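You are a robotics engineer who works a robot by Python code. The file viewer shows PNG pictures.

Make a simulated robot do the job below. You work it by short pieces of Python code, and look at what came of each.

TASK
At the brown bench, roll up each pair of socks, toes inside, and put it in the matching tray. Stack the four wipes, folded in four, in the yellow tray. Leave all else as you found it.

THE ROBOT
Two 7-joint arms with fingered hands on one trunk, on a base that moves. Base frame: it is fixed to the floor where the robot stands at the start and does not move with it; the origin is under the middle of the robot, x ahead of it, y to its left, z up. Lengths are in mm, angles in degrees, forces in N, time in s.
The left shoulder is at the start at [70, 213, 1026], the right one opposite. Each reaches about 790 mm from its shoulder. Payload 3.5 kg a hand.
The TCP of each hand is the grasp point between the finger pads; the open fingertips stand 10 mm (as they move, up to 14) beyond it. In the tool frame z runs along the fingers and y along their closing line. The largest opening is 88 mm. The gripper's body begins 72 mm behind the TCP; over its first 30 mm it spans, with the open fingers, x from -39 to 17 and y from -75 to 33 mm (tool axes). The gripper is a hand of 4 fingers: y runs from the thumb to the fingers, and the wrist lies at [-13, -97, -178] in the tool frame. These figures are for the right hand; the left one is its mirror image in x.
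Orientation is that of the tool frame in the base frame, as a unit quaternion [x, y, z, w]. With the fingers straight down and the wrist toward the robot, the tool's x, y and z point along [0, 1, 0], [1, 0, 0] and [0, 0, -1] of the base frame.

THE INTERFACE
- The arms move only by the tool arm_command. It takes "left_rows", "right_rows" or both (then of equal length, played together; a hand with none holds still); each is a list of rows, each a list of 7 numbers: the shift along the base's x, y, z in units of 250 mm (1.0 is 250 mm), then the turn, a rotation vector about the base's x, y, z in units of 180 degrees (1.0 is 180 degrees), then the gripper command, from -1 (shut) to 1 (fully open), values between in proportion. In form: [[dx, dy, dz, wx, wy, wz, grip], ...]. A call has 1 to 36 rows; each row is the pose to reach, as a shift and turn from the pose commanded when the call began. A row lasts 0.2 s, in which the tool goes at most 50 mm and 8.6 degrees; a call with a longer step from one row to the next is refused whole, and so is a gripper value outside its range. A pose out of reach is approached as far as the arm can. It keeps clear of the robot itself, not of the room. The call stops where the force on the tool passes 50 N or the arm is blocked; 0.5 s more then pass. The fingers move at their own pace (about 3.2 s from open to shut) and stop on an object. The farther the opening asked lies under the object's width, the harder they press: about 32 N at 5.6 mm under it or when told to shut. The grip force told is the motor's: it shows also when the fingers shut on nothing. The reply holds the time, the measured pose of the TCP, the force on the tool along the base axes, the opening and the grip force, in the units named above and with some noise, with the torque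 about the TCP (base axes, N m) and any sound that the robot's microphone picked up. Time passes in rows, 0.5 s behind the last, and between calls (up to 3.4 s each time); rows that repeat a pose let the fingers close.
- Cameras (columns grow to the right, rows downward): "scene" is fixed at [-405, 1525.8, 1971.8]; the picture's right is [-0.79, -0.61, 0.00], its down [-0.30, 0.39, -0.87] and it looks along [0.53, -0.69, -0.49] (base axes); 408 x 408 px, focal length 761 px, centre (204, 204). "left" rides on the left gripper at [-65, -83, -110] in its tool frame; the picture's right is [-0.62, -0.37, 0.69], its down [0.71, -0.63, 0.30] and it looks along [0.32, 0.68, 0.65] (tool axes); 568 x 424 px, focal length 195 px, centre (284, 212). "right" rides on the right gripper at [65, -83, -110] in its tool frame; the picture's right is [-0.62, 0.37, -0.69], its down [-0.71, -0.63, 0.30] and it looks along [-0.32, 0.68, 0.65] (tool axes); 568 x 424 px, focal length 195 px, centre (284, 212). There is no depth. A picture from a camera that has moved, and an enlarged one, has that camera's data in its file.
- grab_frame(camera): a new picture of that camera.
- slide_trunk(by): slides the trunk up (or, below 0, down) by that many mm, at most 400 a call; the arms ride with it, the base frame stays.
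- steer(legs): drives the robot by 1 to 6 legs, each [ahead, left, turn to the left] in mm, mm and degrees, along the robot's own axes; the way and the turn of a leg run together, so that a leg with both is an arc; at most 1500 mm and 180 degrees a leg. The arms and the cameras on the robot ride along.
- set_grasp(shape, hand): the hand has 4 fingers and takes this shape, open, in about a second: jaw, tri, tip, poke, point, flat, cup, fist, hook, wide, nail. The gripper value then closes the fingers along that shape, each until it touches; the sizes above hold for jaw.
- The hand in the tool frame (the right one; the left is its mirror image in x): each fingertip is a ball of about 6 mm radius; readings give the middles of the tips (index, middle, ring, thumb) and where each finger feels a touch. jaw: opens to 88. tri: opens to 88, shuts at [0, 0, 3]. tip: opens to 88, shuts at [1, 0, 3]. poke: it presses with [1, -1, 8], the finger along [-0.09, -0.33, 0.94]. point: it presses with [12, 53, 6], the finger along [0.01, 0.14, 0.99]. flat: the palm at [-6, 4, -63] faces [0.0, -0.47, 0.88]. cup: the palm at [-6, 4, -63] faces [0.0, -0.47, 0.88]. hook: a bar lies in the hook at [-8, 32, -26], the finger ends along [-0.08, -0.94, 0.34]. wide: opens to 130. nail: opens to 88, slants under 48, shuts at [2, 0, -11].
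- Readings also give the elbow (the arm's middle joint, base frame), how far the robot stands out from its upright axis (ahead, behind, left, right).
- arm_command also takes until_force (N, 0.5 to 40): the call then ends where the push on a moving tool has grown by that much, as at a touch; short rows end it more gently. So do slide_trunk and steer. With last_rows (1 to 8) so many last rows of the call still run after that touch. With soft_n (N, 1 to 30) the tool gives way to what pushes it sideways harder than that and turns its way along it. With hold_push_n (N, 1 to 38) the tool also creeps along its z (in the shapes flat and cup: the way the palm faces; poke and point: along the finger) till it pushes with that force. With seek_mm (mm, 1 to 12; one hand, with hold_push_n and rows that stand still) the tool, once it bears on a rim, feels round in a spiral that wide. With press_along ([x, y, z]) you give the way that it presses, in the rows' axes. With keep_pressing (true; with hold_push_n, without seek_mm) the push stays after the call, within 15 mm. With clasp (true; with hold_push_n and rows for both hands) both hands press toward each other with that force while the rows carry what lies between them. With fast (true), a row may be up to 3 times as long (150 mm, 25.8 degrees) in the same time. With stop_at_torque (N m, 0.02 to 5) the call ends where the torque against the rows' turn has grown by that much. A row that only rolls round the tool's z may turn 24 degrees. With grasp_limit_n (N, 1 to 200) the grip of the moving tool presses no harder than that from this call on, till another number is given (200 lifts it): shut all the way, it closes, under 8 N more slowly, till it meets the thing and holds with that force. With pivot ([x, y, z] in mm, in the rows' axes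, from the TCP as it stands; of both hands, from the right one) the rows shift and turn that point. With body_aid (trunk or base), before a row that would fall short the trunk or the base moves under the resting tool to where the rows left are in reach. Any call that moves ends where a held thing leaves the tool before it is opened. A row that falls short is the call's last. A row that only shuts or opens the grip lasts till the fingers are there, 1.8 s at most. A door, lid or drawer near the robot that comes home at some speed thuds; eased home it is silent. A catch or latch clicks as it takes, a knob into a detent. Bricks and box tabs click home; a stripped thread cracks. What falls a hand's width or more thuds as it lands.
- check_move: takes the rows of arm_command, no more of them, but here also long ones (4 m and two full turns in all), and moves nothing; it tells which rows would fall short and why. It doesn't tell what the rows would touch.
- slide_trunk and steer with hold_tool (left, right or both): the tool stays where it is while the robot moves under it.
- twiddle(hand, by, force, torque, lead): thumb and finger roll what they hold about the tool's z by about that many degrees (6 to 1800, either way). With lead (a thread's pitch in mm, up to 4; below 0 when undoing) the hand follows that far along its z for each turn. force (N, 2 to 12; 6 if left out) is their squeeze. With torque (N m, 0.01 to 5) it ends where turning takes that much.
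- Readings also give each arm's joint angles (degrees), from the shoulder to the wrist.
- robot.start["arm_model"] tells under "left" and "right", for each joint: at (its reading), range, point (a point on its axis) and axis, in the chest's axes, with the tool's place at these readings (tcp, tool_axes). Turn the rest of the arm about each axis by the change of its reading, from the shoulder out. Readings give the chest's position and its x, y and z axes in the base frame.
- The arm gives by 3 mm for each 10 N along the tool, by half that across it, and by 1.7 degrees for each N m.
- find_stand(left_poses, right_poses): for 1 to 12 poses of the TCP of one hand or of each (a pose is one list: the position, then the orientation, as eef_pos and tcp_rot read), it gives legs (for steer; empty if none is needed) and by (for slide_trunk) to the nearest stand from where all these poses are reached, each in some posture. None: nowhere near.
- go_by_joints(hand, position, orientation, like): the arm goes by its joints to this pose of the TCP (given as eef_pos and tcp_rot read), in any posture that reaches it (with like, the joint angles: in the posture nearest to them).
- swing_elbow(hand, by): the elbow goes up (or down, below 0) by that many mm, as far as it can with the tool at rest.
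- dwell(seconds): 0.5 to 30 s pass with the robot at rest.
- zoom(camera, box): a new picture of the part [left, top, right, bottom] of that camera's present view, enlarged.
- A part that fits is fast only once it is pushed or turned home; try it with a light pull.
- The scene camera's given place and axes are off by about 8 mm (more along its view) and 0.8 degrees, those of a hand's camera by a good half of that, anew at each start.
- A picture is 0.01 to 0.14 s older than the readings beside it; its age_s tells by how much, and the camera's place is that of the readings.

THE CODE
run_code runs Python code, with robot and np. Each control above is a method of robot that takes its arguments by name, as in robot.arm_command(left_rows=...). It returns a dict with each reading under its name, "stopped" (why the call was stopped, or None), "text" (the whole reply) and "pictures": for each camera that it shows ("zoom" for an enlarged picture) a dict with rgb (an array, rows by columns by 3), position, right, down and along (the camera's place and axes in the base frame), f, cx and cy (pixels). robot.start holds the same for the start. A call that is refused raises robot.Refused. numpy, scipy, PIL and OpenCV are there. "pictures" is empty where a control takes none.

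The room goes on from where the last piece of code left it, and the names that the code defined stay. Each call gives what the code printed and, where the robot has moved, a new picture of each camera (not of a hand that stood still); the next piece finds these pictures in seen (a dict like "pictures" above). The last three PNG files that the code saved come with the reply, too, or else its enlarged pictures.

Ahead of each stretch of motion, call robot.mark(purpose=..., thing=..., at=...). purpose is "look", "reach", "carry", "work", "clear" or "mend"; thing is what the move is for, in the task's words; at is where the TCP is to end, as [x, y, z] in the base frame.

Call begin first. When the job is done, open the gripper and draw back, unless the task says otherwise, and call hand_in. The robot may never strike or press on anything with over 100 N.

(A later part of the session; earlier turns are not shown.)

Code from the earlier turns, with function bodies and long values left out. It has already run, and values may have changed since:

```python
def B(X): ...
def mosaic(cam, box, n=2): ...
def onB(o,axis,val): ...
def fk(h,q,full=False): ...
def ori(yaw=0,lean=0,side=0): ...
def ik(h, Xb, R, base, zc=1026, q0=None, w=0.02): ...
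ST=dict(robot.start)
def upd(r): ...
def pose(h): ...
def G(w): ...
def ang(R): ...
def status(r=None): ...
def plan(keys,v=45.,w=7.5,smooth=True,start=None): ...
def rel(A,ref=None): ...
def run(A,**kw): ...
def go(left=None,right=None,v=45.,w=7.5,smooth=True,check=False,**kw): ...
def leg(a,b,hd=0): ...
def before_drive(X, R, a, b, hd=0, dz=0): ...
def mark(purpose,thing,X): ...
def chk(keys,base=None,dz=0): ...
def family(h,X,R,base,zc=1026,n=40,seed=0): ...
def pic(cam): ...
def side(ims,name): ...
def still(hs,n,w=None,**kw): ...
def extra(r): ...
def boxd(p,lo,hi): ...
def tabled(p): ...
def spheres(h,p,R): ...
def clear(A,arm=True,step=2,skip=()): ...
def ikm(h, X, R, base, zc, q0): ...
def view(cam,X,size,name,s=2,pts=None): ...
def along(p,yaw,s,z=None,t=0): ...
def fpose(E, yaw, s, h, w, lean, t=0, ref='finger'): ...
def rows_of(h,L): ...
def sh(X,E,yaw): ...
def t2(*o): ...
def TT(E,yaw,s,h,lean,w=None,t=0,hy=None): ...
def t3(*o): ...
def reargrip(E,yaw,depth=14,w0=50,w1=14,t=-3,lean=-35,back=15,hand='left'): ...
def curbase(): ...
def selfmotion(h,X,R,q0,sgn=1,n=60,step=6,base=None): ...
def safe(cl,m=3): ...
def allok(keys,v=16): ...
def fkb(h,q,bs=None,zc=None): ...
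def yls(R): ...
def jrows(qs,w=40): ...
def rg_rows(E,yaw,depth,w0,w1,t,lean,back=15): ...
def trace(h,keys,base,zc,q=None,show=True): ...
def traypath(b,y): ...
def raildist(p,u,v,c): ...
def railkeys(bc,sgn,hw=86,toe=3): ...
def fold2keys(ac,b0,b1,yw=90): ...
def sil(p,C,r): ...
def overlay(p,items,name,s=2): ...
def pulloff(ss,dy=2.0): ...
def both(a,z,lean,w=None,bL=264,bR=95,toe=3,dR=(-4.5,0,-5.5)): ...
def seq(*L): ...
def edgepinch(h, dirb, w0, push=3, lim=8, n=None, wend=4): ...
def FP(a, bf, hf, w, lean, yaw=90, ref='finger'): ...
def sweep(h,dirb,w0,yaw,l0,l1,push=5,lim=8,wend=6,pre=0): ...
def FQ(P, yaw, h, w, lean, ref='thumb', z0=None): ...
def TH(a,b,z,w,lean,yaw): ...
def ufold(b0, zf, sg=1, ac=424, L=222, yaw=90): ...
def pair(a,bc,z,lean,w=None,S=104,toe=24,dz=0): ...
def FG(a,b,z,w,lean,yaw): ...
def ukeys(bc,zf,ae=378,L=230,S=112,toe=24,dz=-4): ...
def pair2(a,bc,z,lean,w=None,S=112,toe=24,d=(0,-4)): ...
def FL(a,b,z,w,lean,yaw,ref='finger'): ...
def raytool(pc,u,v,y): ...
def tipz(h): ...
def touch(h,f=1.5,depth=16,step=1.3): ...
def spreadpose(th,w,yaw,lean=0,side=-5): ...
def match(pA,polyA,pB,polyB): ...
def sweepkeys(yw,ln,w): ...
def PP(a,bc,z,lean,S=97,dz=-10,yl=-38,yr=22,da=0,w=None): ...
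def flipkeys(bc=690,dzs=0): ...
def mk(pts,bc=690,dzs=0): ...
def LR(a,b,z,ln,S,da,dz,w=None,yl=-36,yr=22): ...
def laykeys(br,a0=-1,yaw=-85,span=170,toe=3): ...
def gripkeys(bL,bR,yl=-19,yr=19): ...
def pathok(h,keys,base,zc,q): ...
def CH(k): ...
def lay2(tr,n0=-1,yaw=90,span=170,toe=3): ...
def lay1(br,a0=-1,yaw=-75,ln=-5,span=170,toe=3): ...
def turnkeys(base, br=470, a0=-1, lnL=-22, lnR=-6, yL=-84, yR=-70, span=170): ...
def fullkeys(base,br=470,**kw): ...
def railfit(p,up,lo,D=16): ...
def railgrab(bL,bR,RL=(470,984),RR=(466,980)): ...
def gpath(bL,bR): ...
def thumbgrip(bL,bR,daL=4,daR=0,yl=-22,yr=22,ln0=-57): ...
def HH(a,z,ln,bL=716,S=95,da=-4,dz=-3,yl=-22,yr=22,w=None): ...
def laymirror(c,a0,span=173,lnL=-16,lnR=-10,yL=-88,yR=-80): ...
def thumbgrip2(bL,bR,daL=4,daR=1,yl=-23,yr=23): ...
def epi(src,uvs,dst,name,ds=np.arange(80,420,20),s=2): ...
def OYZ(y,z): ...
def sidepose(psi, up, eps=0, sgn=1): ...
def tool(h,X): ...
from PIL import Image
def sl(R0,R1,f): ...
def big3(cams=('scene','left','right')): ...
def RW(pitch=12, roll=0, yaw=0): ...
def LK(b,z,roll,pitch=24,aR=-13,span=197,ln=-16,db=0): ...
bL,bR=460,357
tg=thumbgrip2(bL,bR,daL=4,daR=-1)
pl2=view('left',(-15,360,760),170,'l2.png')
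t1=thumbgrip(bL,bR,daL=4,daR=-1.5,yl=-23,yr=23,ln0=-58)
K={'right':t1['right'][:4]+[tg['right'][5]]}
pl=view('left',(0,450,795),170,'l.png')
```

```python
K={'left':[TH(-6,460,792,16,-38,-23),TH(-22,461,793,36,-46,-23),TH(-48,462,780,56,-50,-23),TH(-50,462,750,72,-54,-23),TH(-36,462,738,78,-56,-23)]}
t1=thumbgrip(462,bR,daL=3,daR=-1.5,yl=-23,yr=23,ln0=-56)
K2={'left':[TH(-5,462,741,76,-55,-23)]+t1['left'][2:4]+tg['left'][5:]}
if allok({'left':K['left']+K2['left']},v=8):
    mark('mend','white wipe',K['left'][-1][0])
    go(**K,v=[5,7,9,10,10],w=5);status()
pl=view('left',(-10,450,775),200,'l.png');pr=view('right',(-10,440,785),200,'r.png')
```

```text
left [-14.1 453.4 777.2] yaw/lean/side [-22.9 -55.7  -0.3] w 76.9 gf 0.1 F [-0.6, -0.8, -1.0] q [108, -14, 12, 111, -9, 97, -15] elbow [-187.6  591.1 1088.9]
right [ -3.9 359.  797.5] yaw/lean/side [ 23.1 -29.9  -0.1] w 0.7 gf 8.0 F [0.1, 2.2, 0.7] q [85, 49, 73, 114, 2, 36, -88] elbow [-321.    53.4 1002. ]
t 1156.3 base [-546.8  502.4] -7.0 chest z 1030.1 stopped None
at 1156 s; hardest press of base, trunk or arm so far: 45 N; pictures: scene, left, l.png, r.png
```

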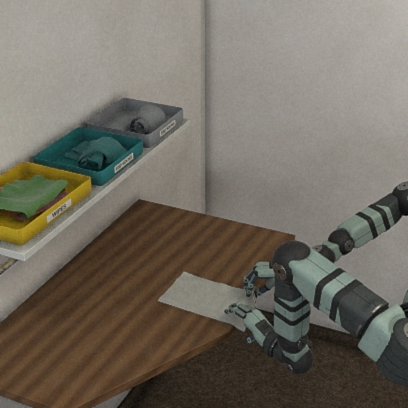

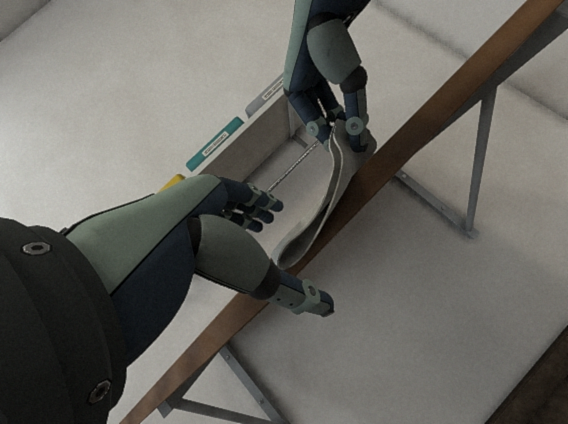

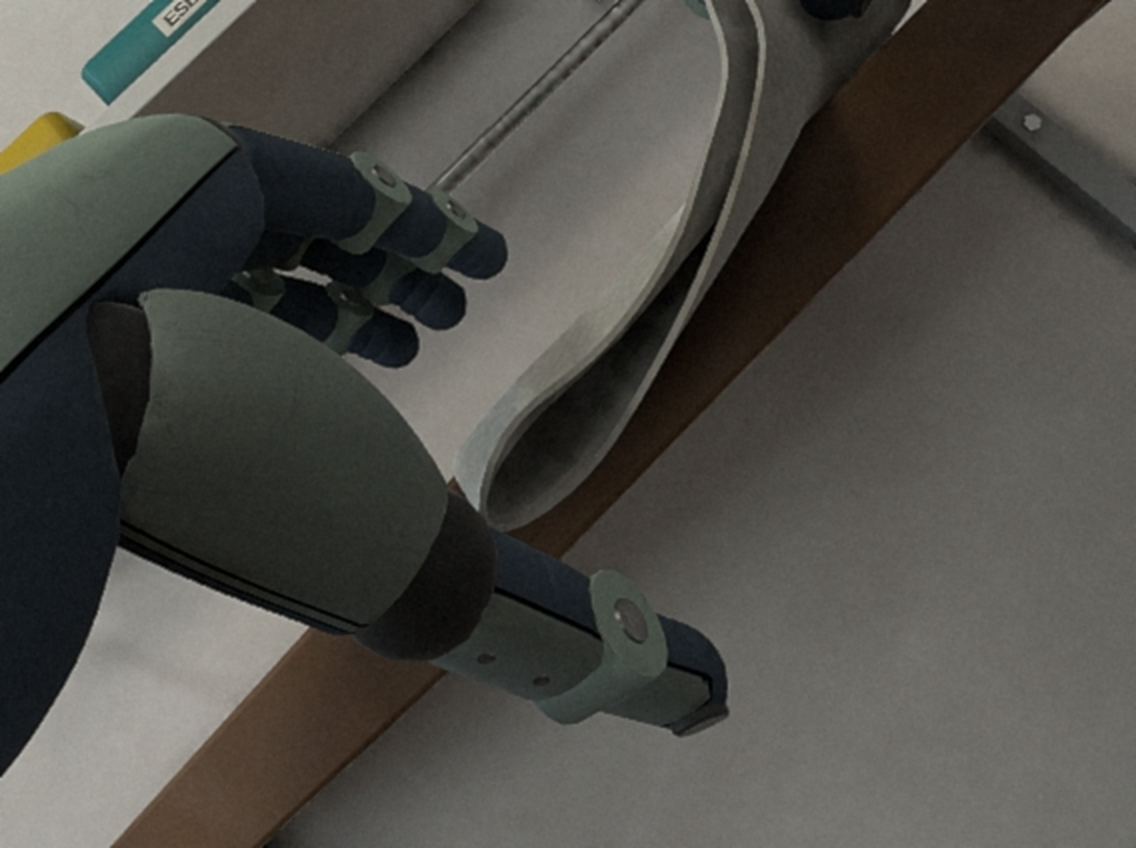

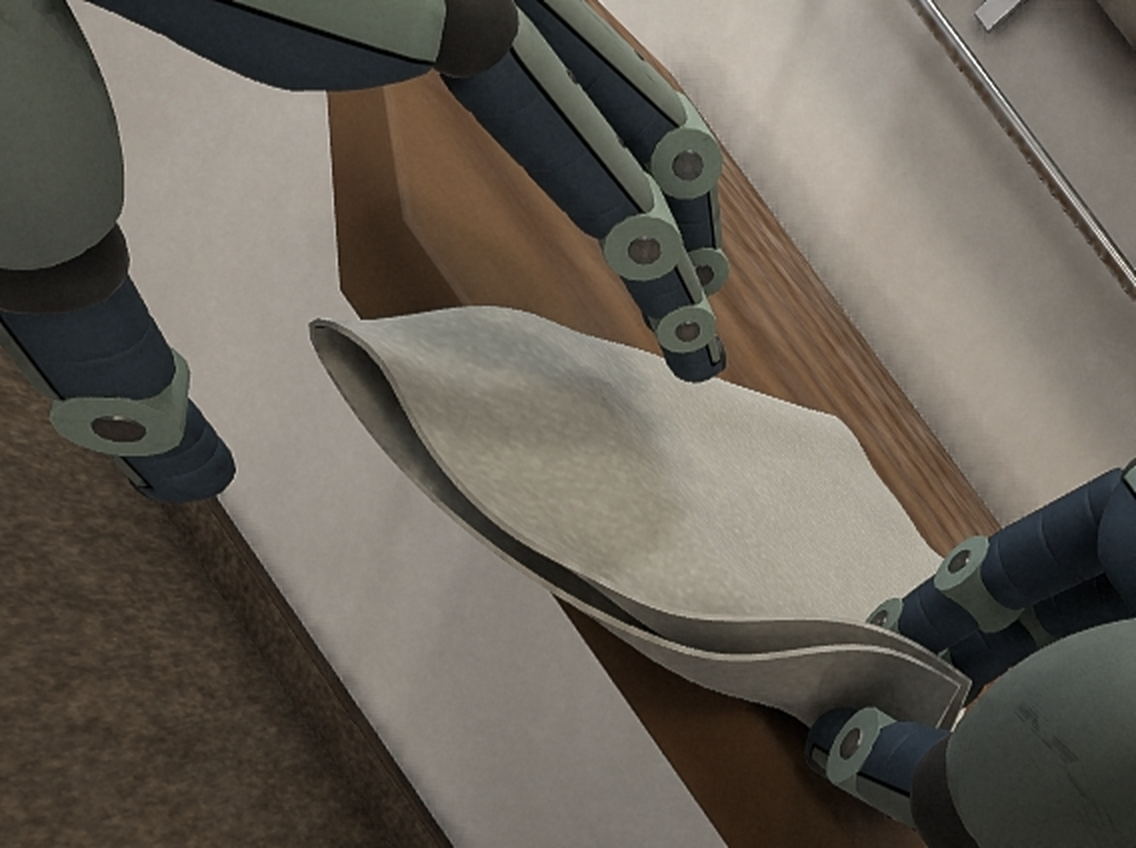

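```python
X,e=t3((pl,490,522),(pr,313,324));print(X,e)
print(onB((pl,460/2,490/2),0,4),onB((pl,490/2,522/2),0,-25),onB((pl,610/2,445/2),0,-28))
bL=float(np.clip(X[1]-13,452,464));print(bL)
tg=thumbgrip2(bL,bR,daL=5,daR=-1)
K2={'left':[TH(-16,bL,746,74,-55,-23),TH(-5.5,bL,754,64,-54,-23),tg['left'][4],tg['left'][5]]}
if allok(K2,v=8):
    go(**K2,v=[9,6,5,4.5]);status()
pl=view('left',(-10,450,785),170,'l.png');pr=view('right',(-10,440,785),200,'r.png')
```

```text
[-38.  467.9 773. ] [0.1, 0.1]
[  4.  474.  781.5] [-25.  469.9 773.1] [-28.  447.6 768.4]
454.9
left [  6.1 448.9 800.8] yaw/lean/side [-22.7 -49.3   0. ] w 40.3 gf 1.5 F [-0.8, -0.9, -0.5] q [114, -7, 18, 112, -7, 84, -21] elbow [-185.5  626.5 1126. ]
right [ -4.  358.8 797.4] yaw/lean/side [ 23.1 -29.9  -0.1] w 0.7 gf 8.2 F [0.0, 2.2, 0.8] q [85, 49, 73, 114, 2, 36, -88] elbow [-321.    53.4 1002. ]
t 1158.5 base [-546.8  502.4] -7.0 chest z 1030.1 stopped None
at 1159 s; hardest press of base, trunk or arm so far: 45 N; pictures: scene, left, l.png, r.png
```

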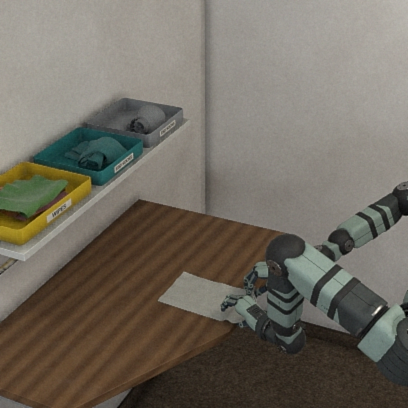

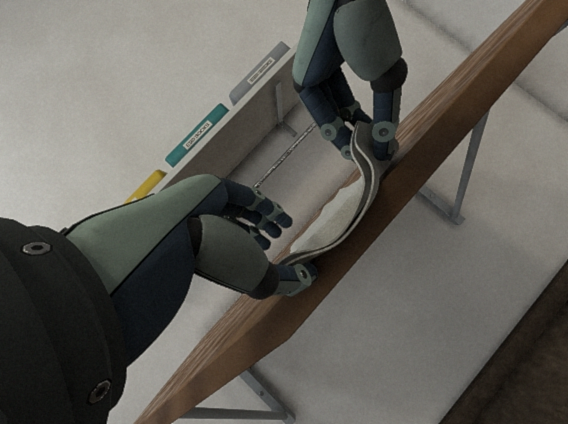

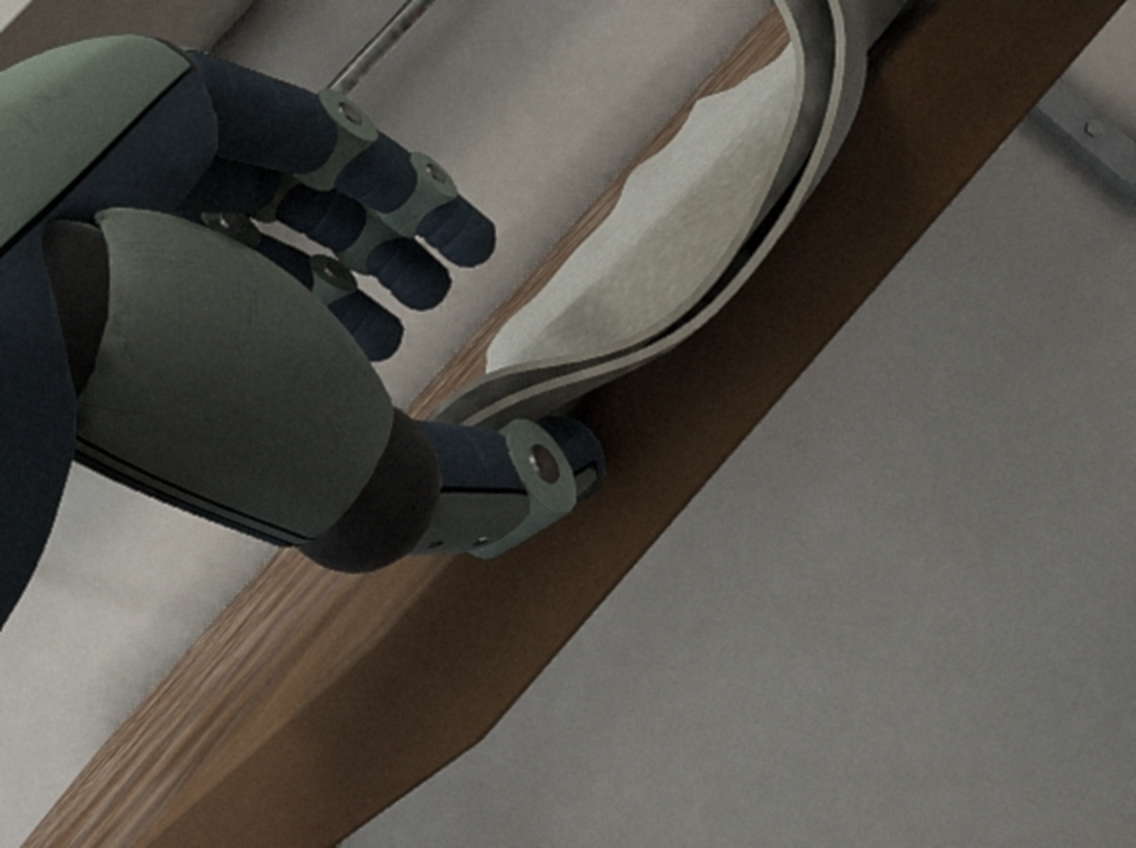

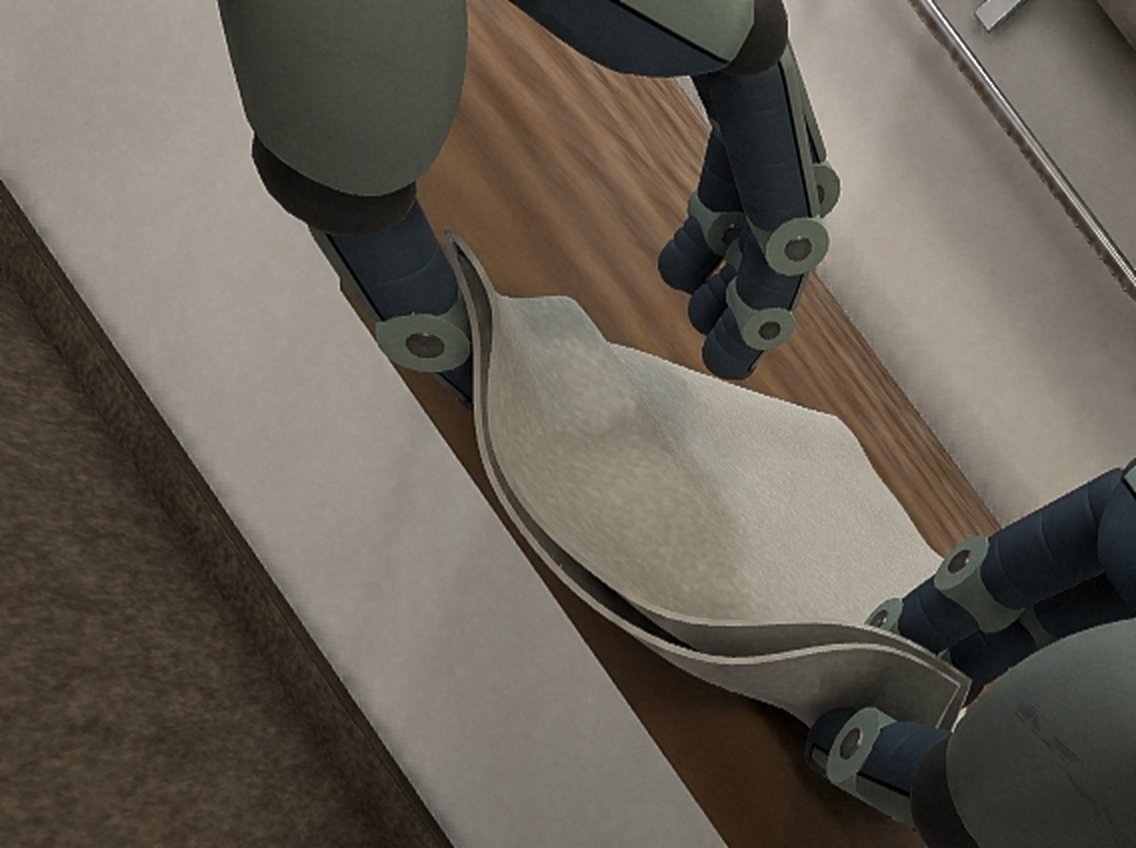

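```python
go(left=tg['left'][6:],v=4.5,w=4,grasp_limit_n=8);still(['left'],2,0);status()
pL=B(pose('left')[0]);pR=B(pose('right')[0]);S=pL[1]-pR[1]+2;print(S)
tb=(-240,660,0)
H0=HH(288,1425,-30,719,S,yl=-23,yr=23)
tgt={h:before_drive(H0[h][0],H0[h][1],*tb,dz=175) for h in H0};print({h:tgt[h][0].round() for h in tgt})
K=seq(HH(32,890,-30,pL[1]+1,S,-5,-3,-23,23),HH(50,1020,-30,pL[1]+8,S,-5,-3,-23,23))
K1={h:K[h]+[(tuple(tgt[h][0]),tgt[h][1],None)] for h in K}
print(allok(K1,v=30))
pl=view('left',(0,450,795),170,'l.png');pr=view('right',(-5,420,795),200,'r.png')
```

```text
left [  3.5 454.1 799.7] yaw/lean/side [-23.  -30.1  -0.3] w 4.9 gf 7.6 F [-0.3, -0.7, -0.4] q [112, 16, 44, 114, 19, 59, -29] elbow [-173.9  731.7 1121.3]
right [ -3.9 359.3 797.5] yaw/lean/side [ 23.1 -29.9  -0.1] w 0.7 gf 8.0 F [0.1, 2.3, 0.7] q [85, 49, 73, 114, 2, 36, -88] elbow [-321.    53.4 1003. ]
t 1161.2 base [-546.8  502.4] -7.0 chest z 1030.6 stopped None
96.80000000000001
{'left': array([ -16.,  497., 1250.]), 'right': array([ -31.,  401., 1247.])}
True
at 1161 s; hardest press of base, trunk or arm so far: 45 N; pictures: scene, left, l.png, r.png
```

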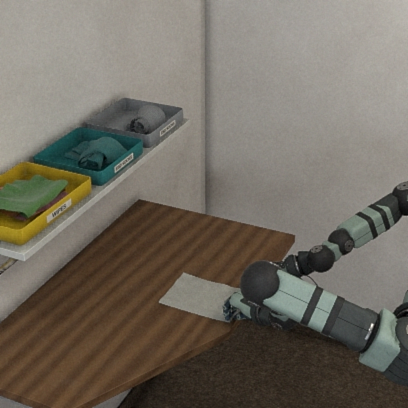

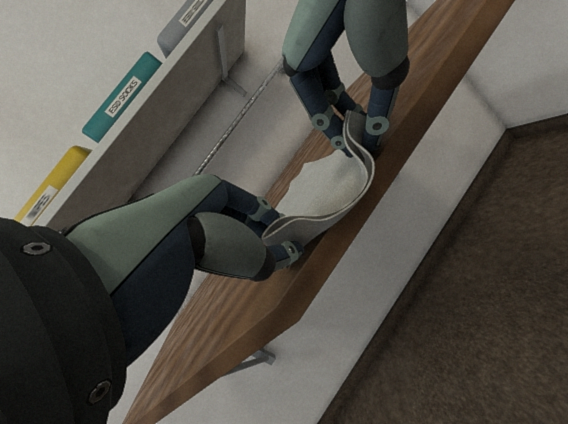

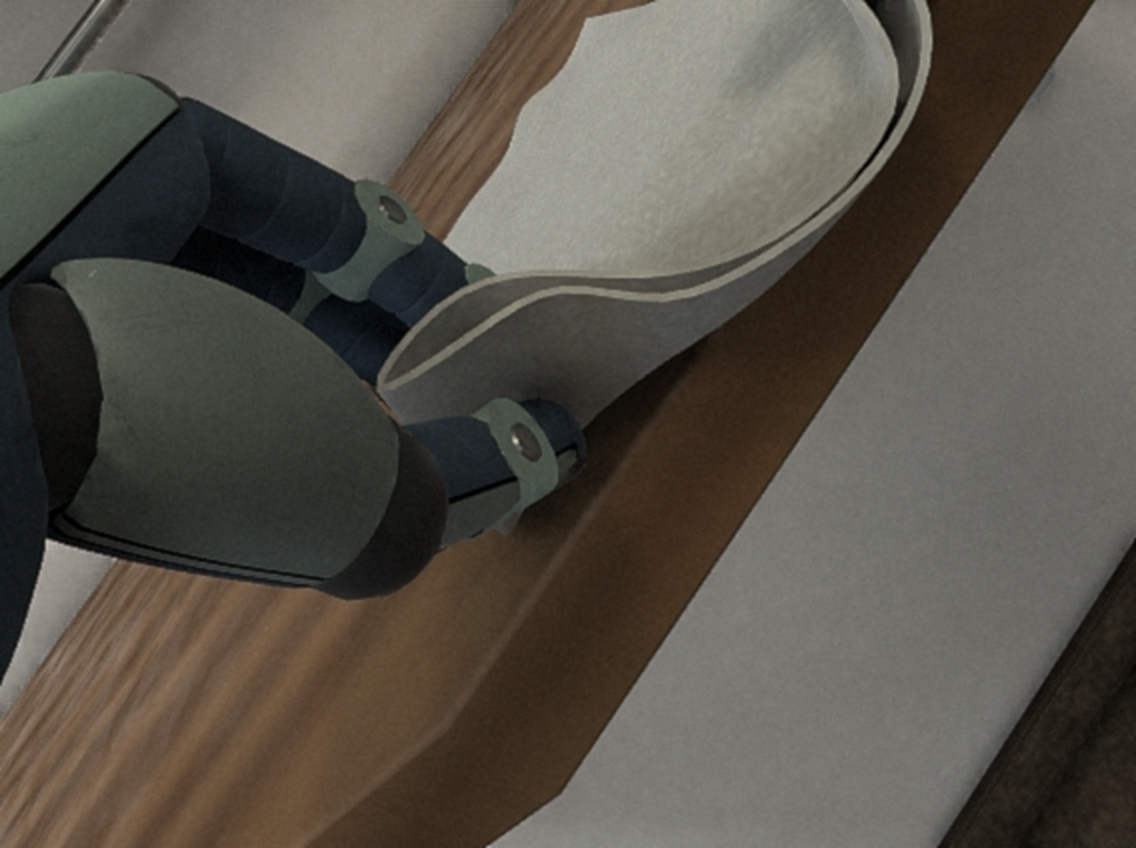

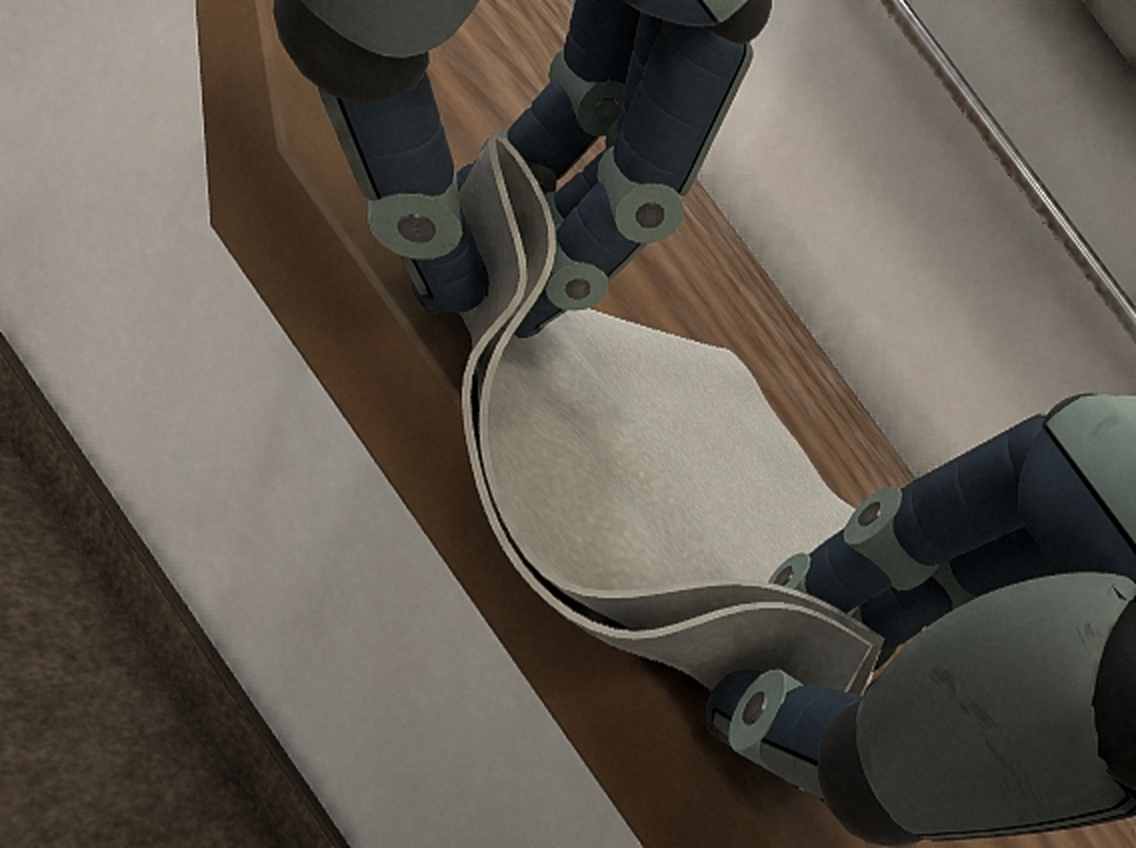

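```python
S=100
H0=HH(288,1425,-30,717,S,yl=-20,yr=20)
tgt={h:before_drive(H0[h][0],H0[h][1],*tb,dz=175) for h in H0}
K=seq(HH(32,890,-30,pL[1]+2,97,-5,-3,-22,22),HH(50,1020,-30,pL[1]+10,99,-5,-3,-21,21))
K1={h:K[h]+[(tuple(tgt[h][0]),tgt[h][1],None)] for h in K}
if allok(K1,v=30):
    mark('carry','white wipe',H0['left'][0])
    go(**K1,v=[18,28,36]);status()
pl=pic('left');pr=pic('right');ps=view('scene',(-20,450,1140),420,'s.png')
Image.fromarray(pl['rgb']).resize((1136,848),Image.LANCZOS).save('l.png');Image.fromarray(pr['rgb']).resize((1136,848),Image.LANCZOS).save('r.png')
```

```text
left [ -17.8  494.6 1250.8] yaw/lean/side [-27.1 -29.8   0.2] w 4.9 gf 7.9 F [-0.5, -0.8, -0.6] q [158, 25, 70, 87, 55, -12, -34] elbow [-330.8  790.3 1285.9]
right [ -33.6  396.5 1247.6] yaw/lean/side [ 13.  -30.2  -0.2] w 0.7 gf 8.1 F [0.3, 2.2, 0.6] q [144, 24, 94, 83, 72, 1, -42] elbow [-357.9  167.  1260. ]
t 1165.9 base [-546.8  502.4] -7.0 chest z 1030.5 stopped None
at 1167 s; hardest press of base, trunk or arm so far: 45 N; pictures: scene, right, left, s.png, l.png, r.png
```

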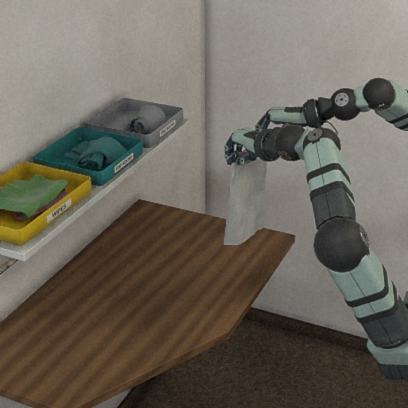

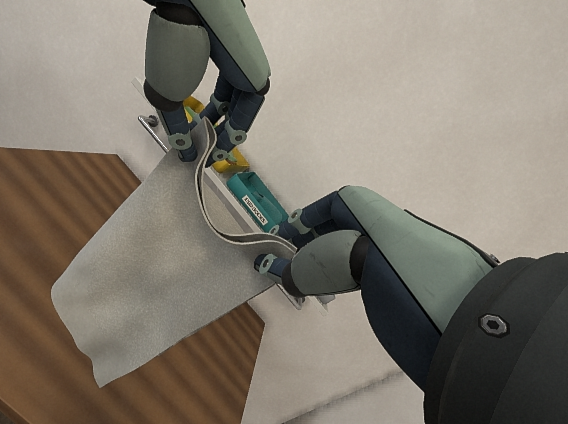

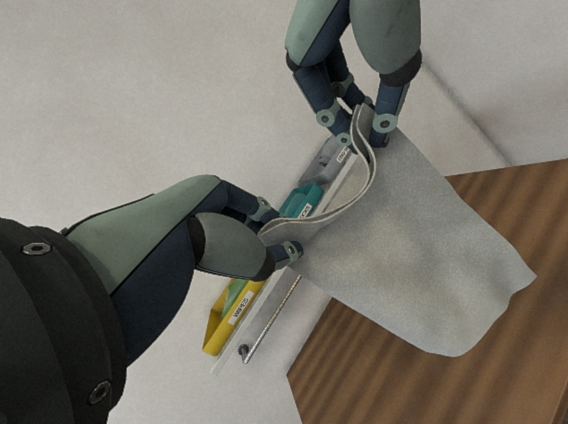

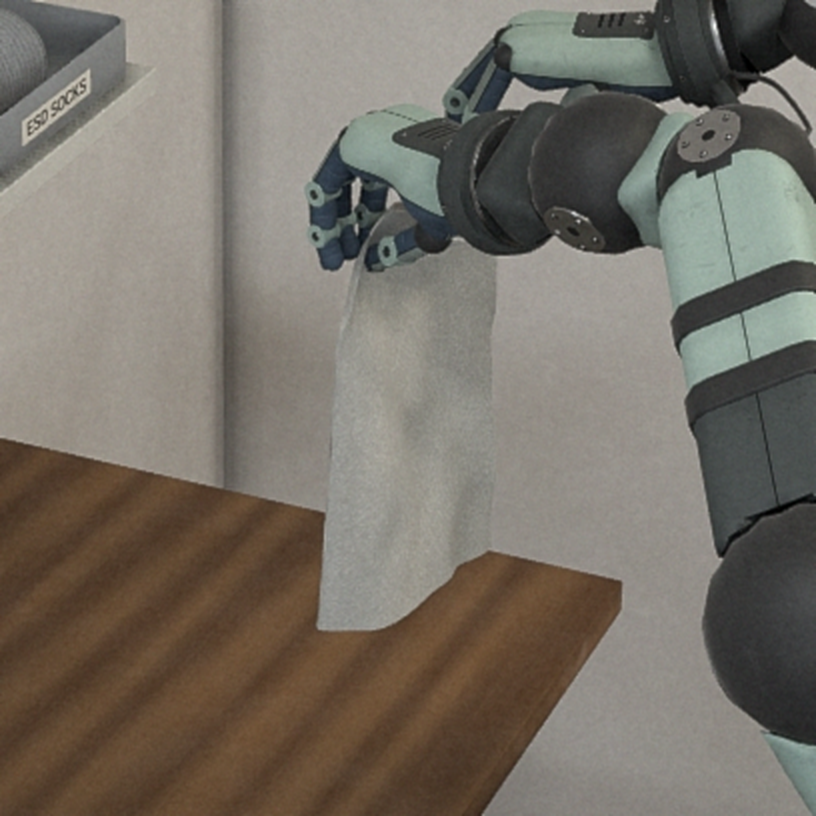

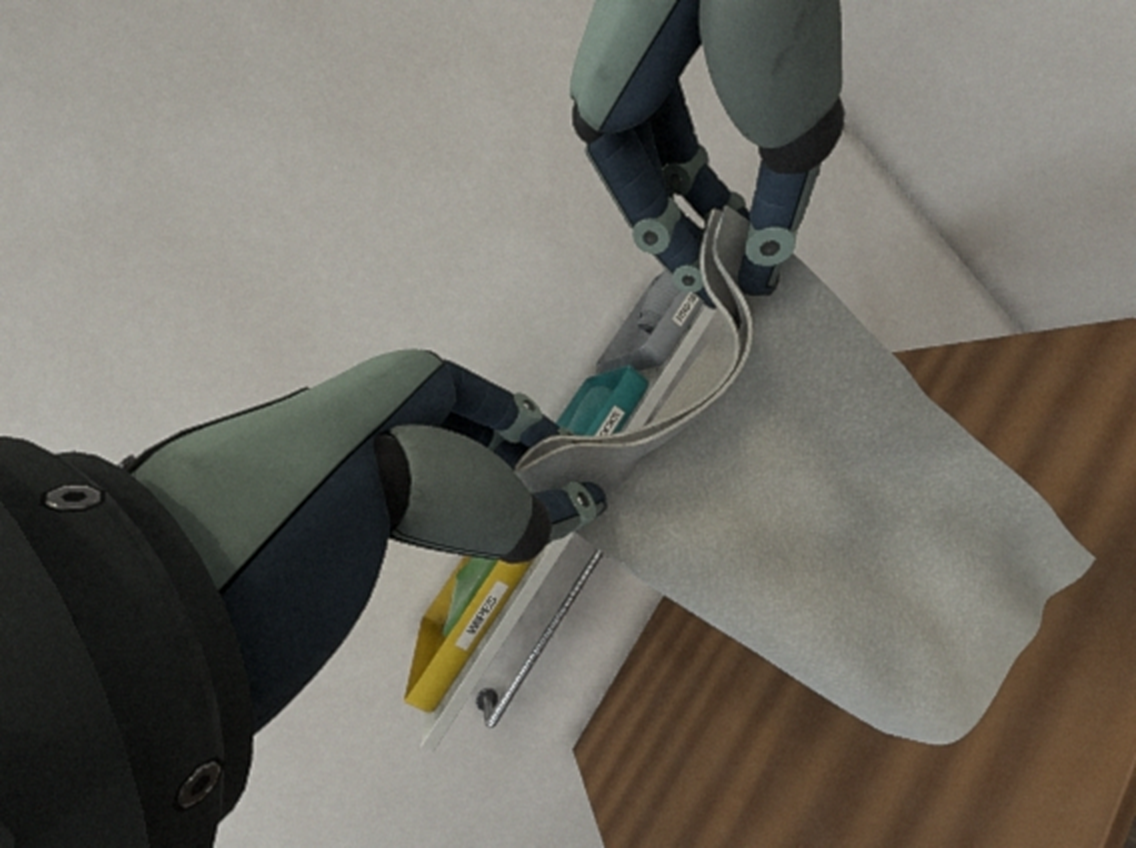

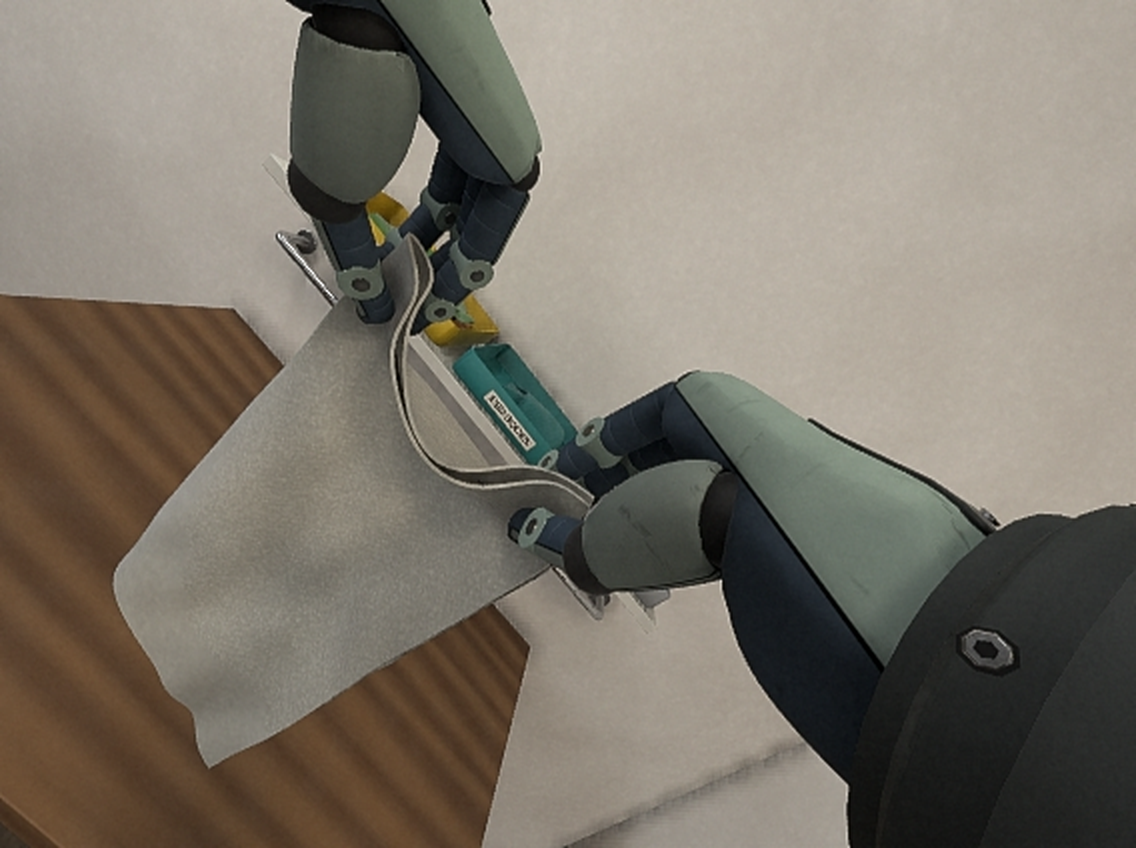

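```python
ps0=view('scene',(420,680,1160),330,'s0.png')
upd(robot.slide_trunk(by=175));upd(robot.steer(legs=[leg(*tb)]));status()
pl=pic('left');pr=pic('right');ps=view('scene',(330,670,1270),480,'s.png')
Image.fromarray(pl['rgb']).resize((1136,848),Image.LANCZOS).save('l.png');Image.fromarray(pr['rgb']).resize((1136,848),Image.LANCZOS).save('r.png')
```

```text
left [ 286.6  719.  1424.2] yaw/lean/side [-20.1 -29.7   0.1] w 4.9 gf 8.3 F [-0.3, -0.5, -1.0] q [158, 25, 71, 86, 56, -11, -35] elbow [ -59.   974.7 1459. ]
right [ 283.5  619.9 1421.4] yaw/lean/side [ 19.9 -30.   -0.2] w 0.7 gf 7.5 F [-0.2, 2.2, 0.3] q [144, 24, 94, 83, 72, 0, -42] elbow [ -13.9  352.5 1434.9]
t 1175.1 base [-246.7  664.3] 0.0 chest z 1205.2 stopped None
at 1176 s; hardest press of base, trunk or arm so far: 45 N; pictures: scene, right, left, s.png, l.png, r.png
```

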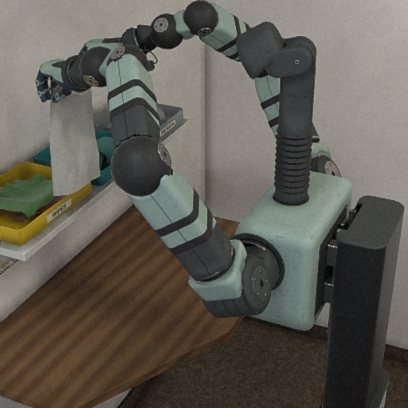

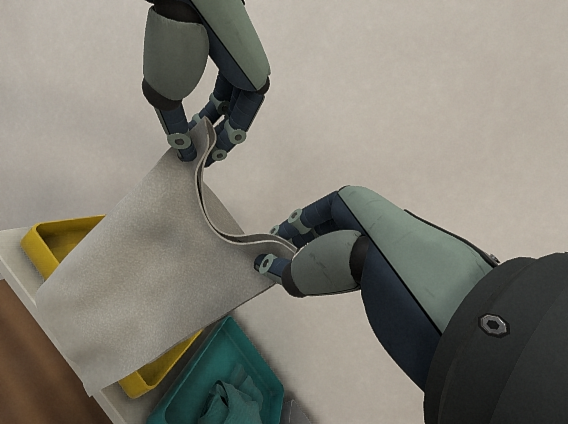

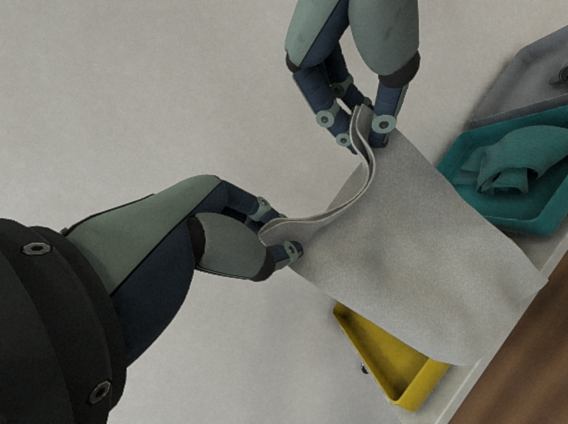

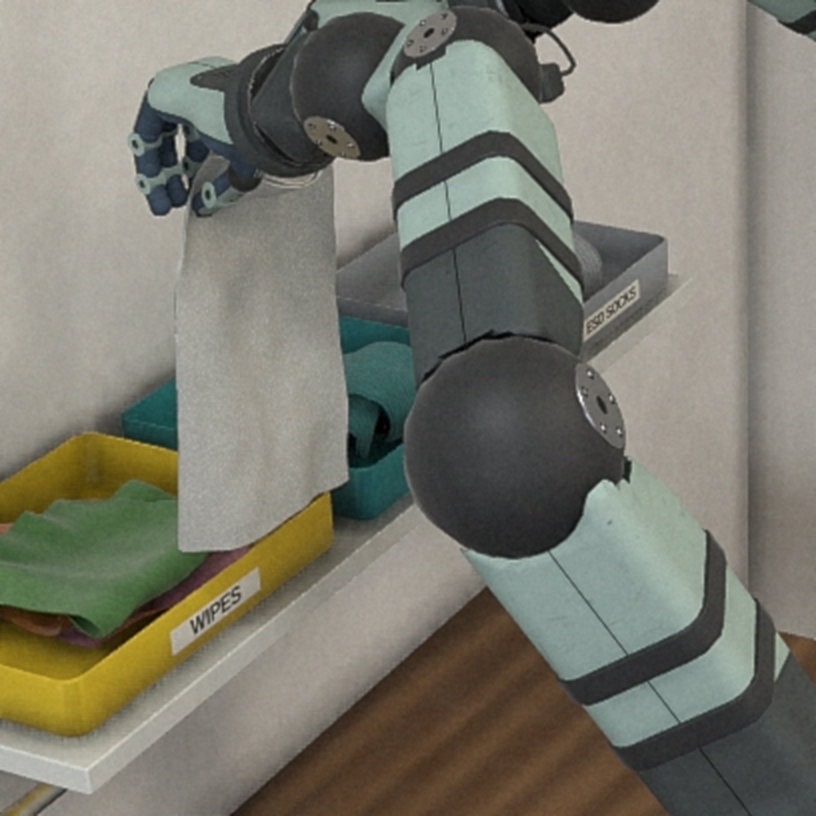

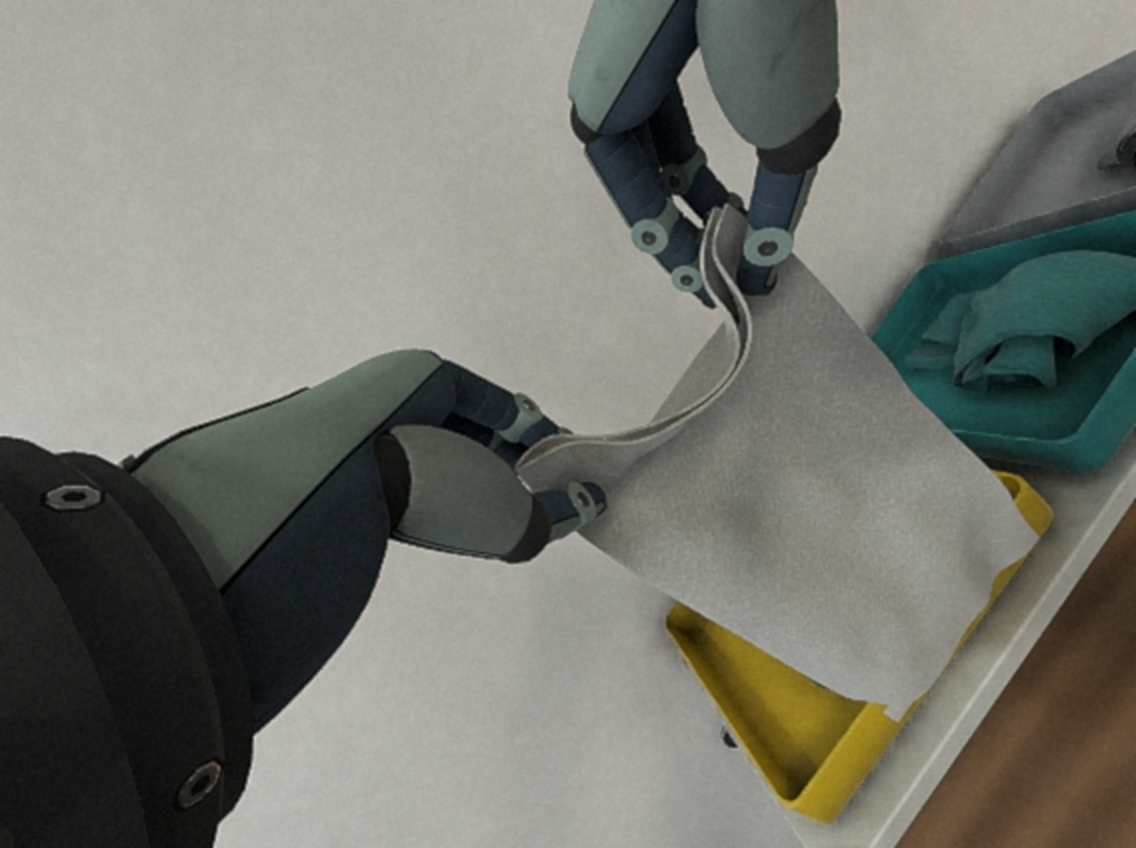

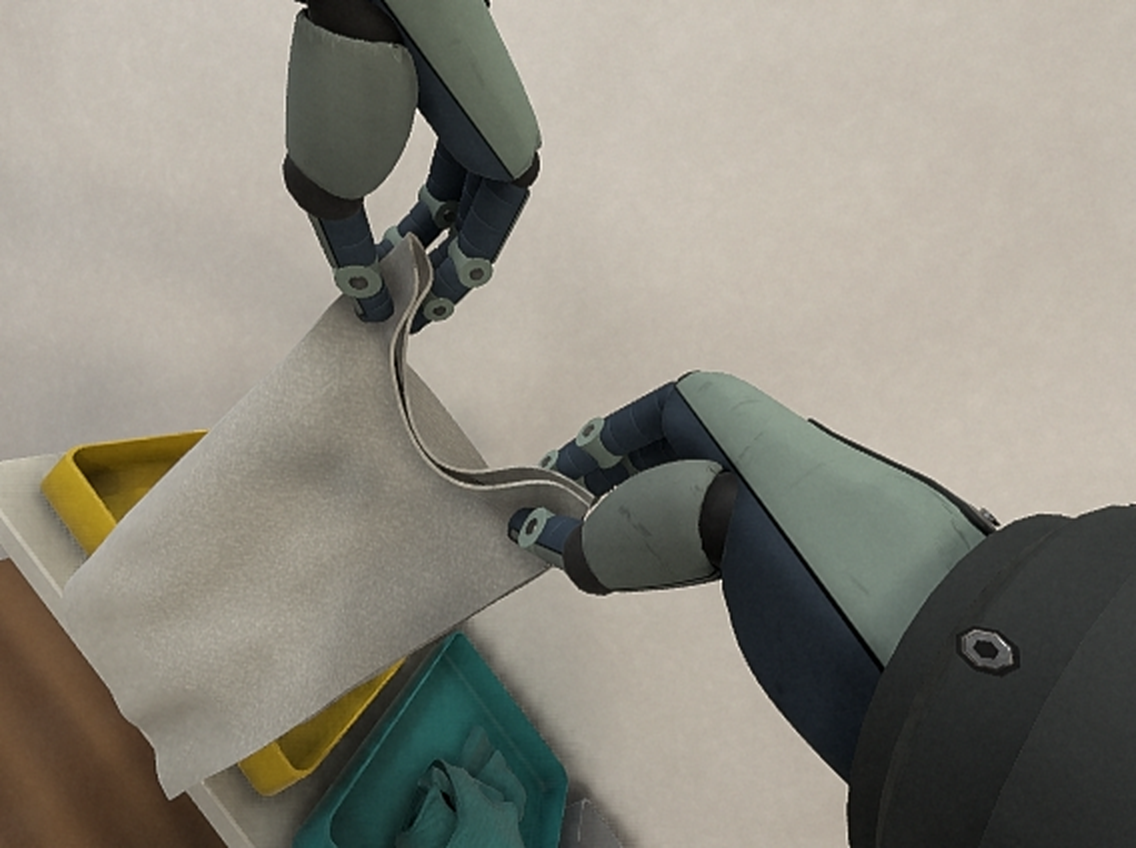

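View s0.png

```text
The path s0.png is not an absolute path, it should start with `/`. Maybe you meant /s0.png?
```

```python
ps=view('scene',(330,670,1270),480,'s.png');pl=pic('left');pr=pic('right')
Image.fromarray(pl['rgb']).resize((1136,848),Image.LANCZOS).save('l.png');Image.fromarray(pr['rgb']).resize((1136,848),Image.LANCZOS).save('r.png')
import os;print(os.getcwd())
def HW(a,z,ln,bL=719,S=108,toe=16,w=None): return HH(a,z,ln,bL,S,-4,-3,-toe,toe,w)
P=[(380,1422,-32),(445,1414,-34),(466,1404,-35),(487,1398,-37),(480,1384,-36),(453,1358,-33),(411,1323,-31),(372,1293,-29),(345,1271,-27),(344,1254,-23),(358,1235,-17),(385,1217,-11),(415,1204,-6),(441,1195,-2)]
print(allok(seq(*[HW(*p) for p in P])))
```

```text
/workdir/runs/start0
True
at 1177 s; hardest press of base, trunk or arm so far: 45 N; pictures: scene, s.png, l.png, r.png
```

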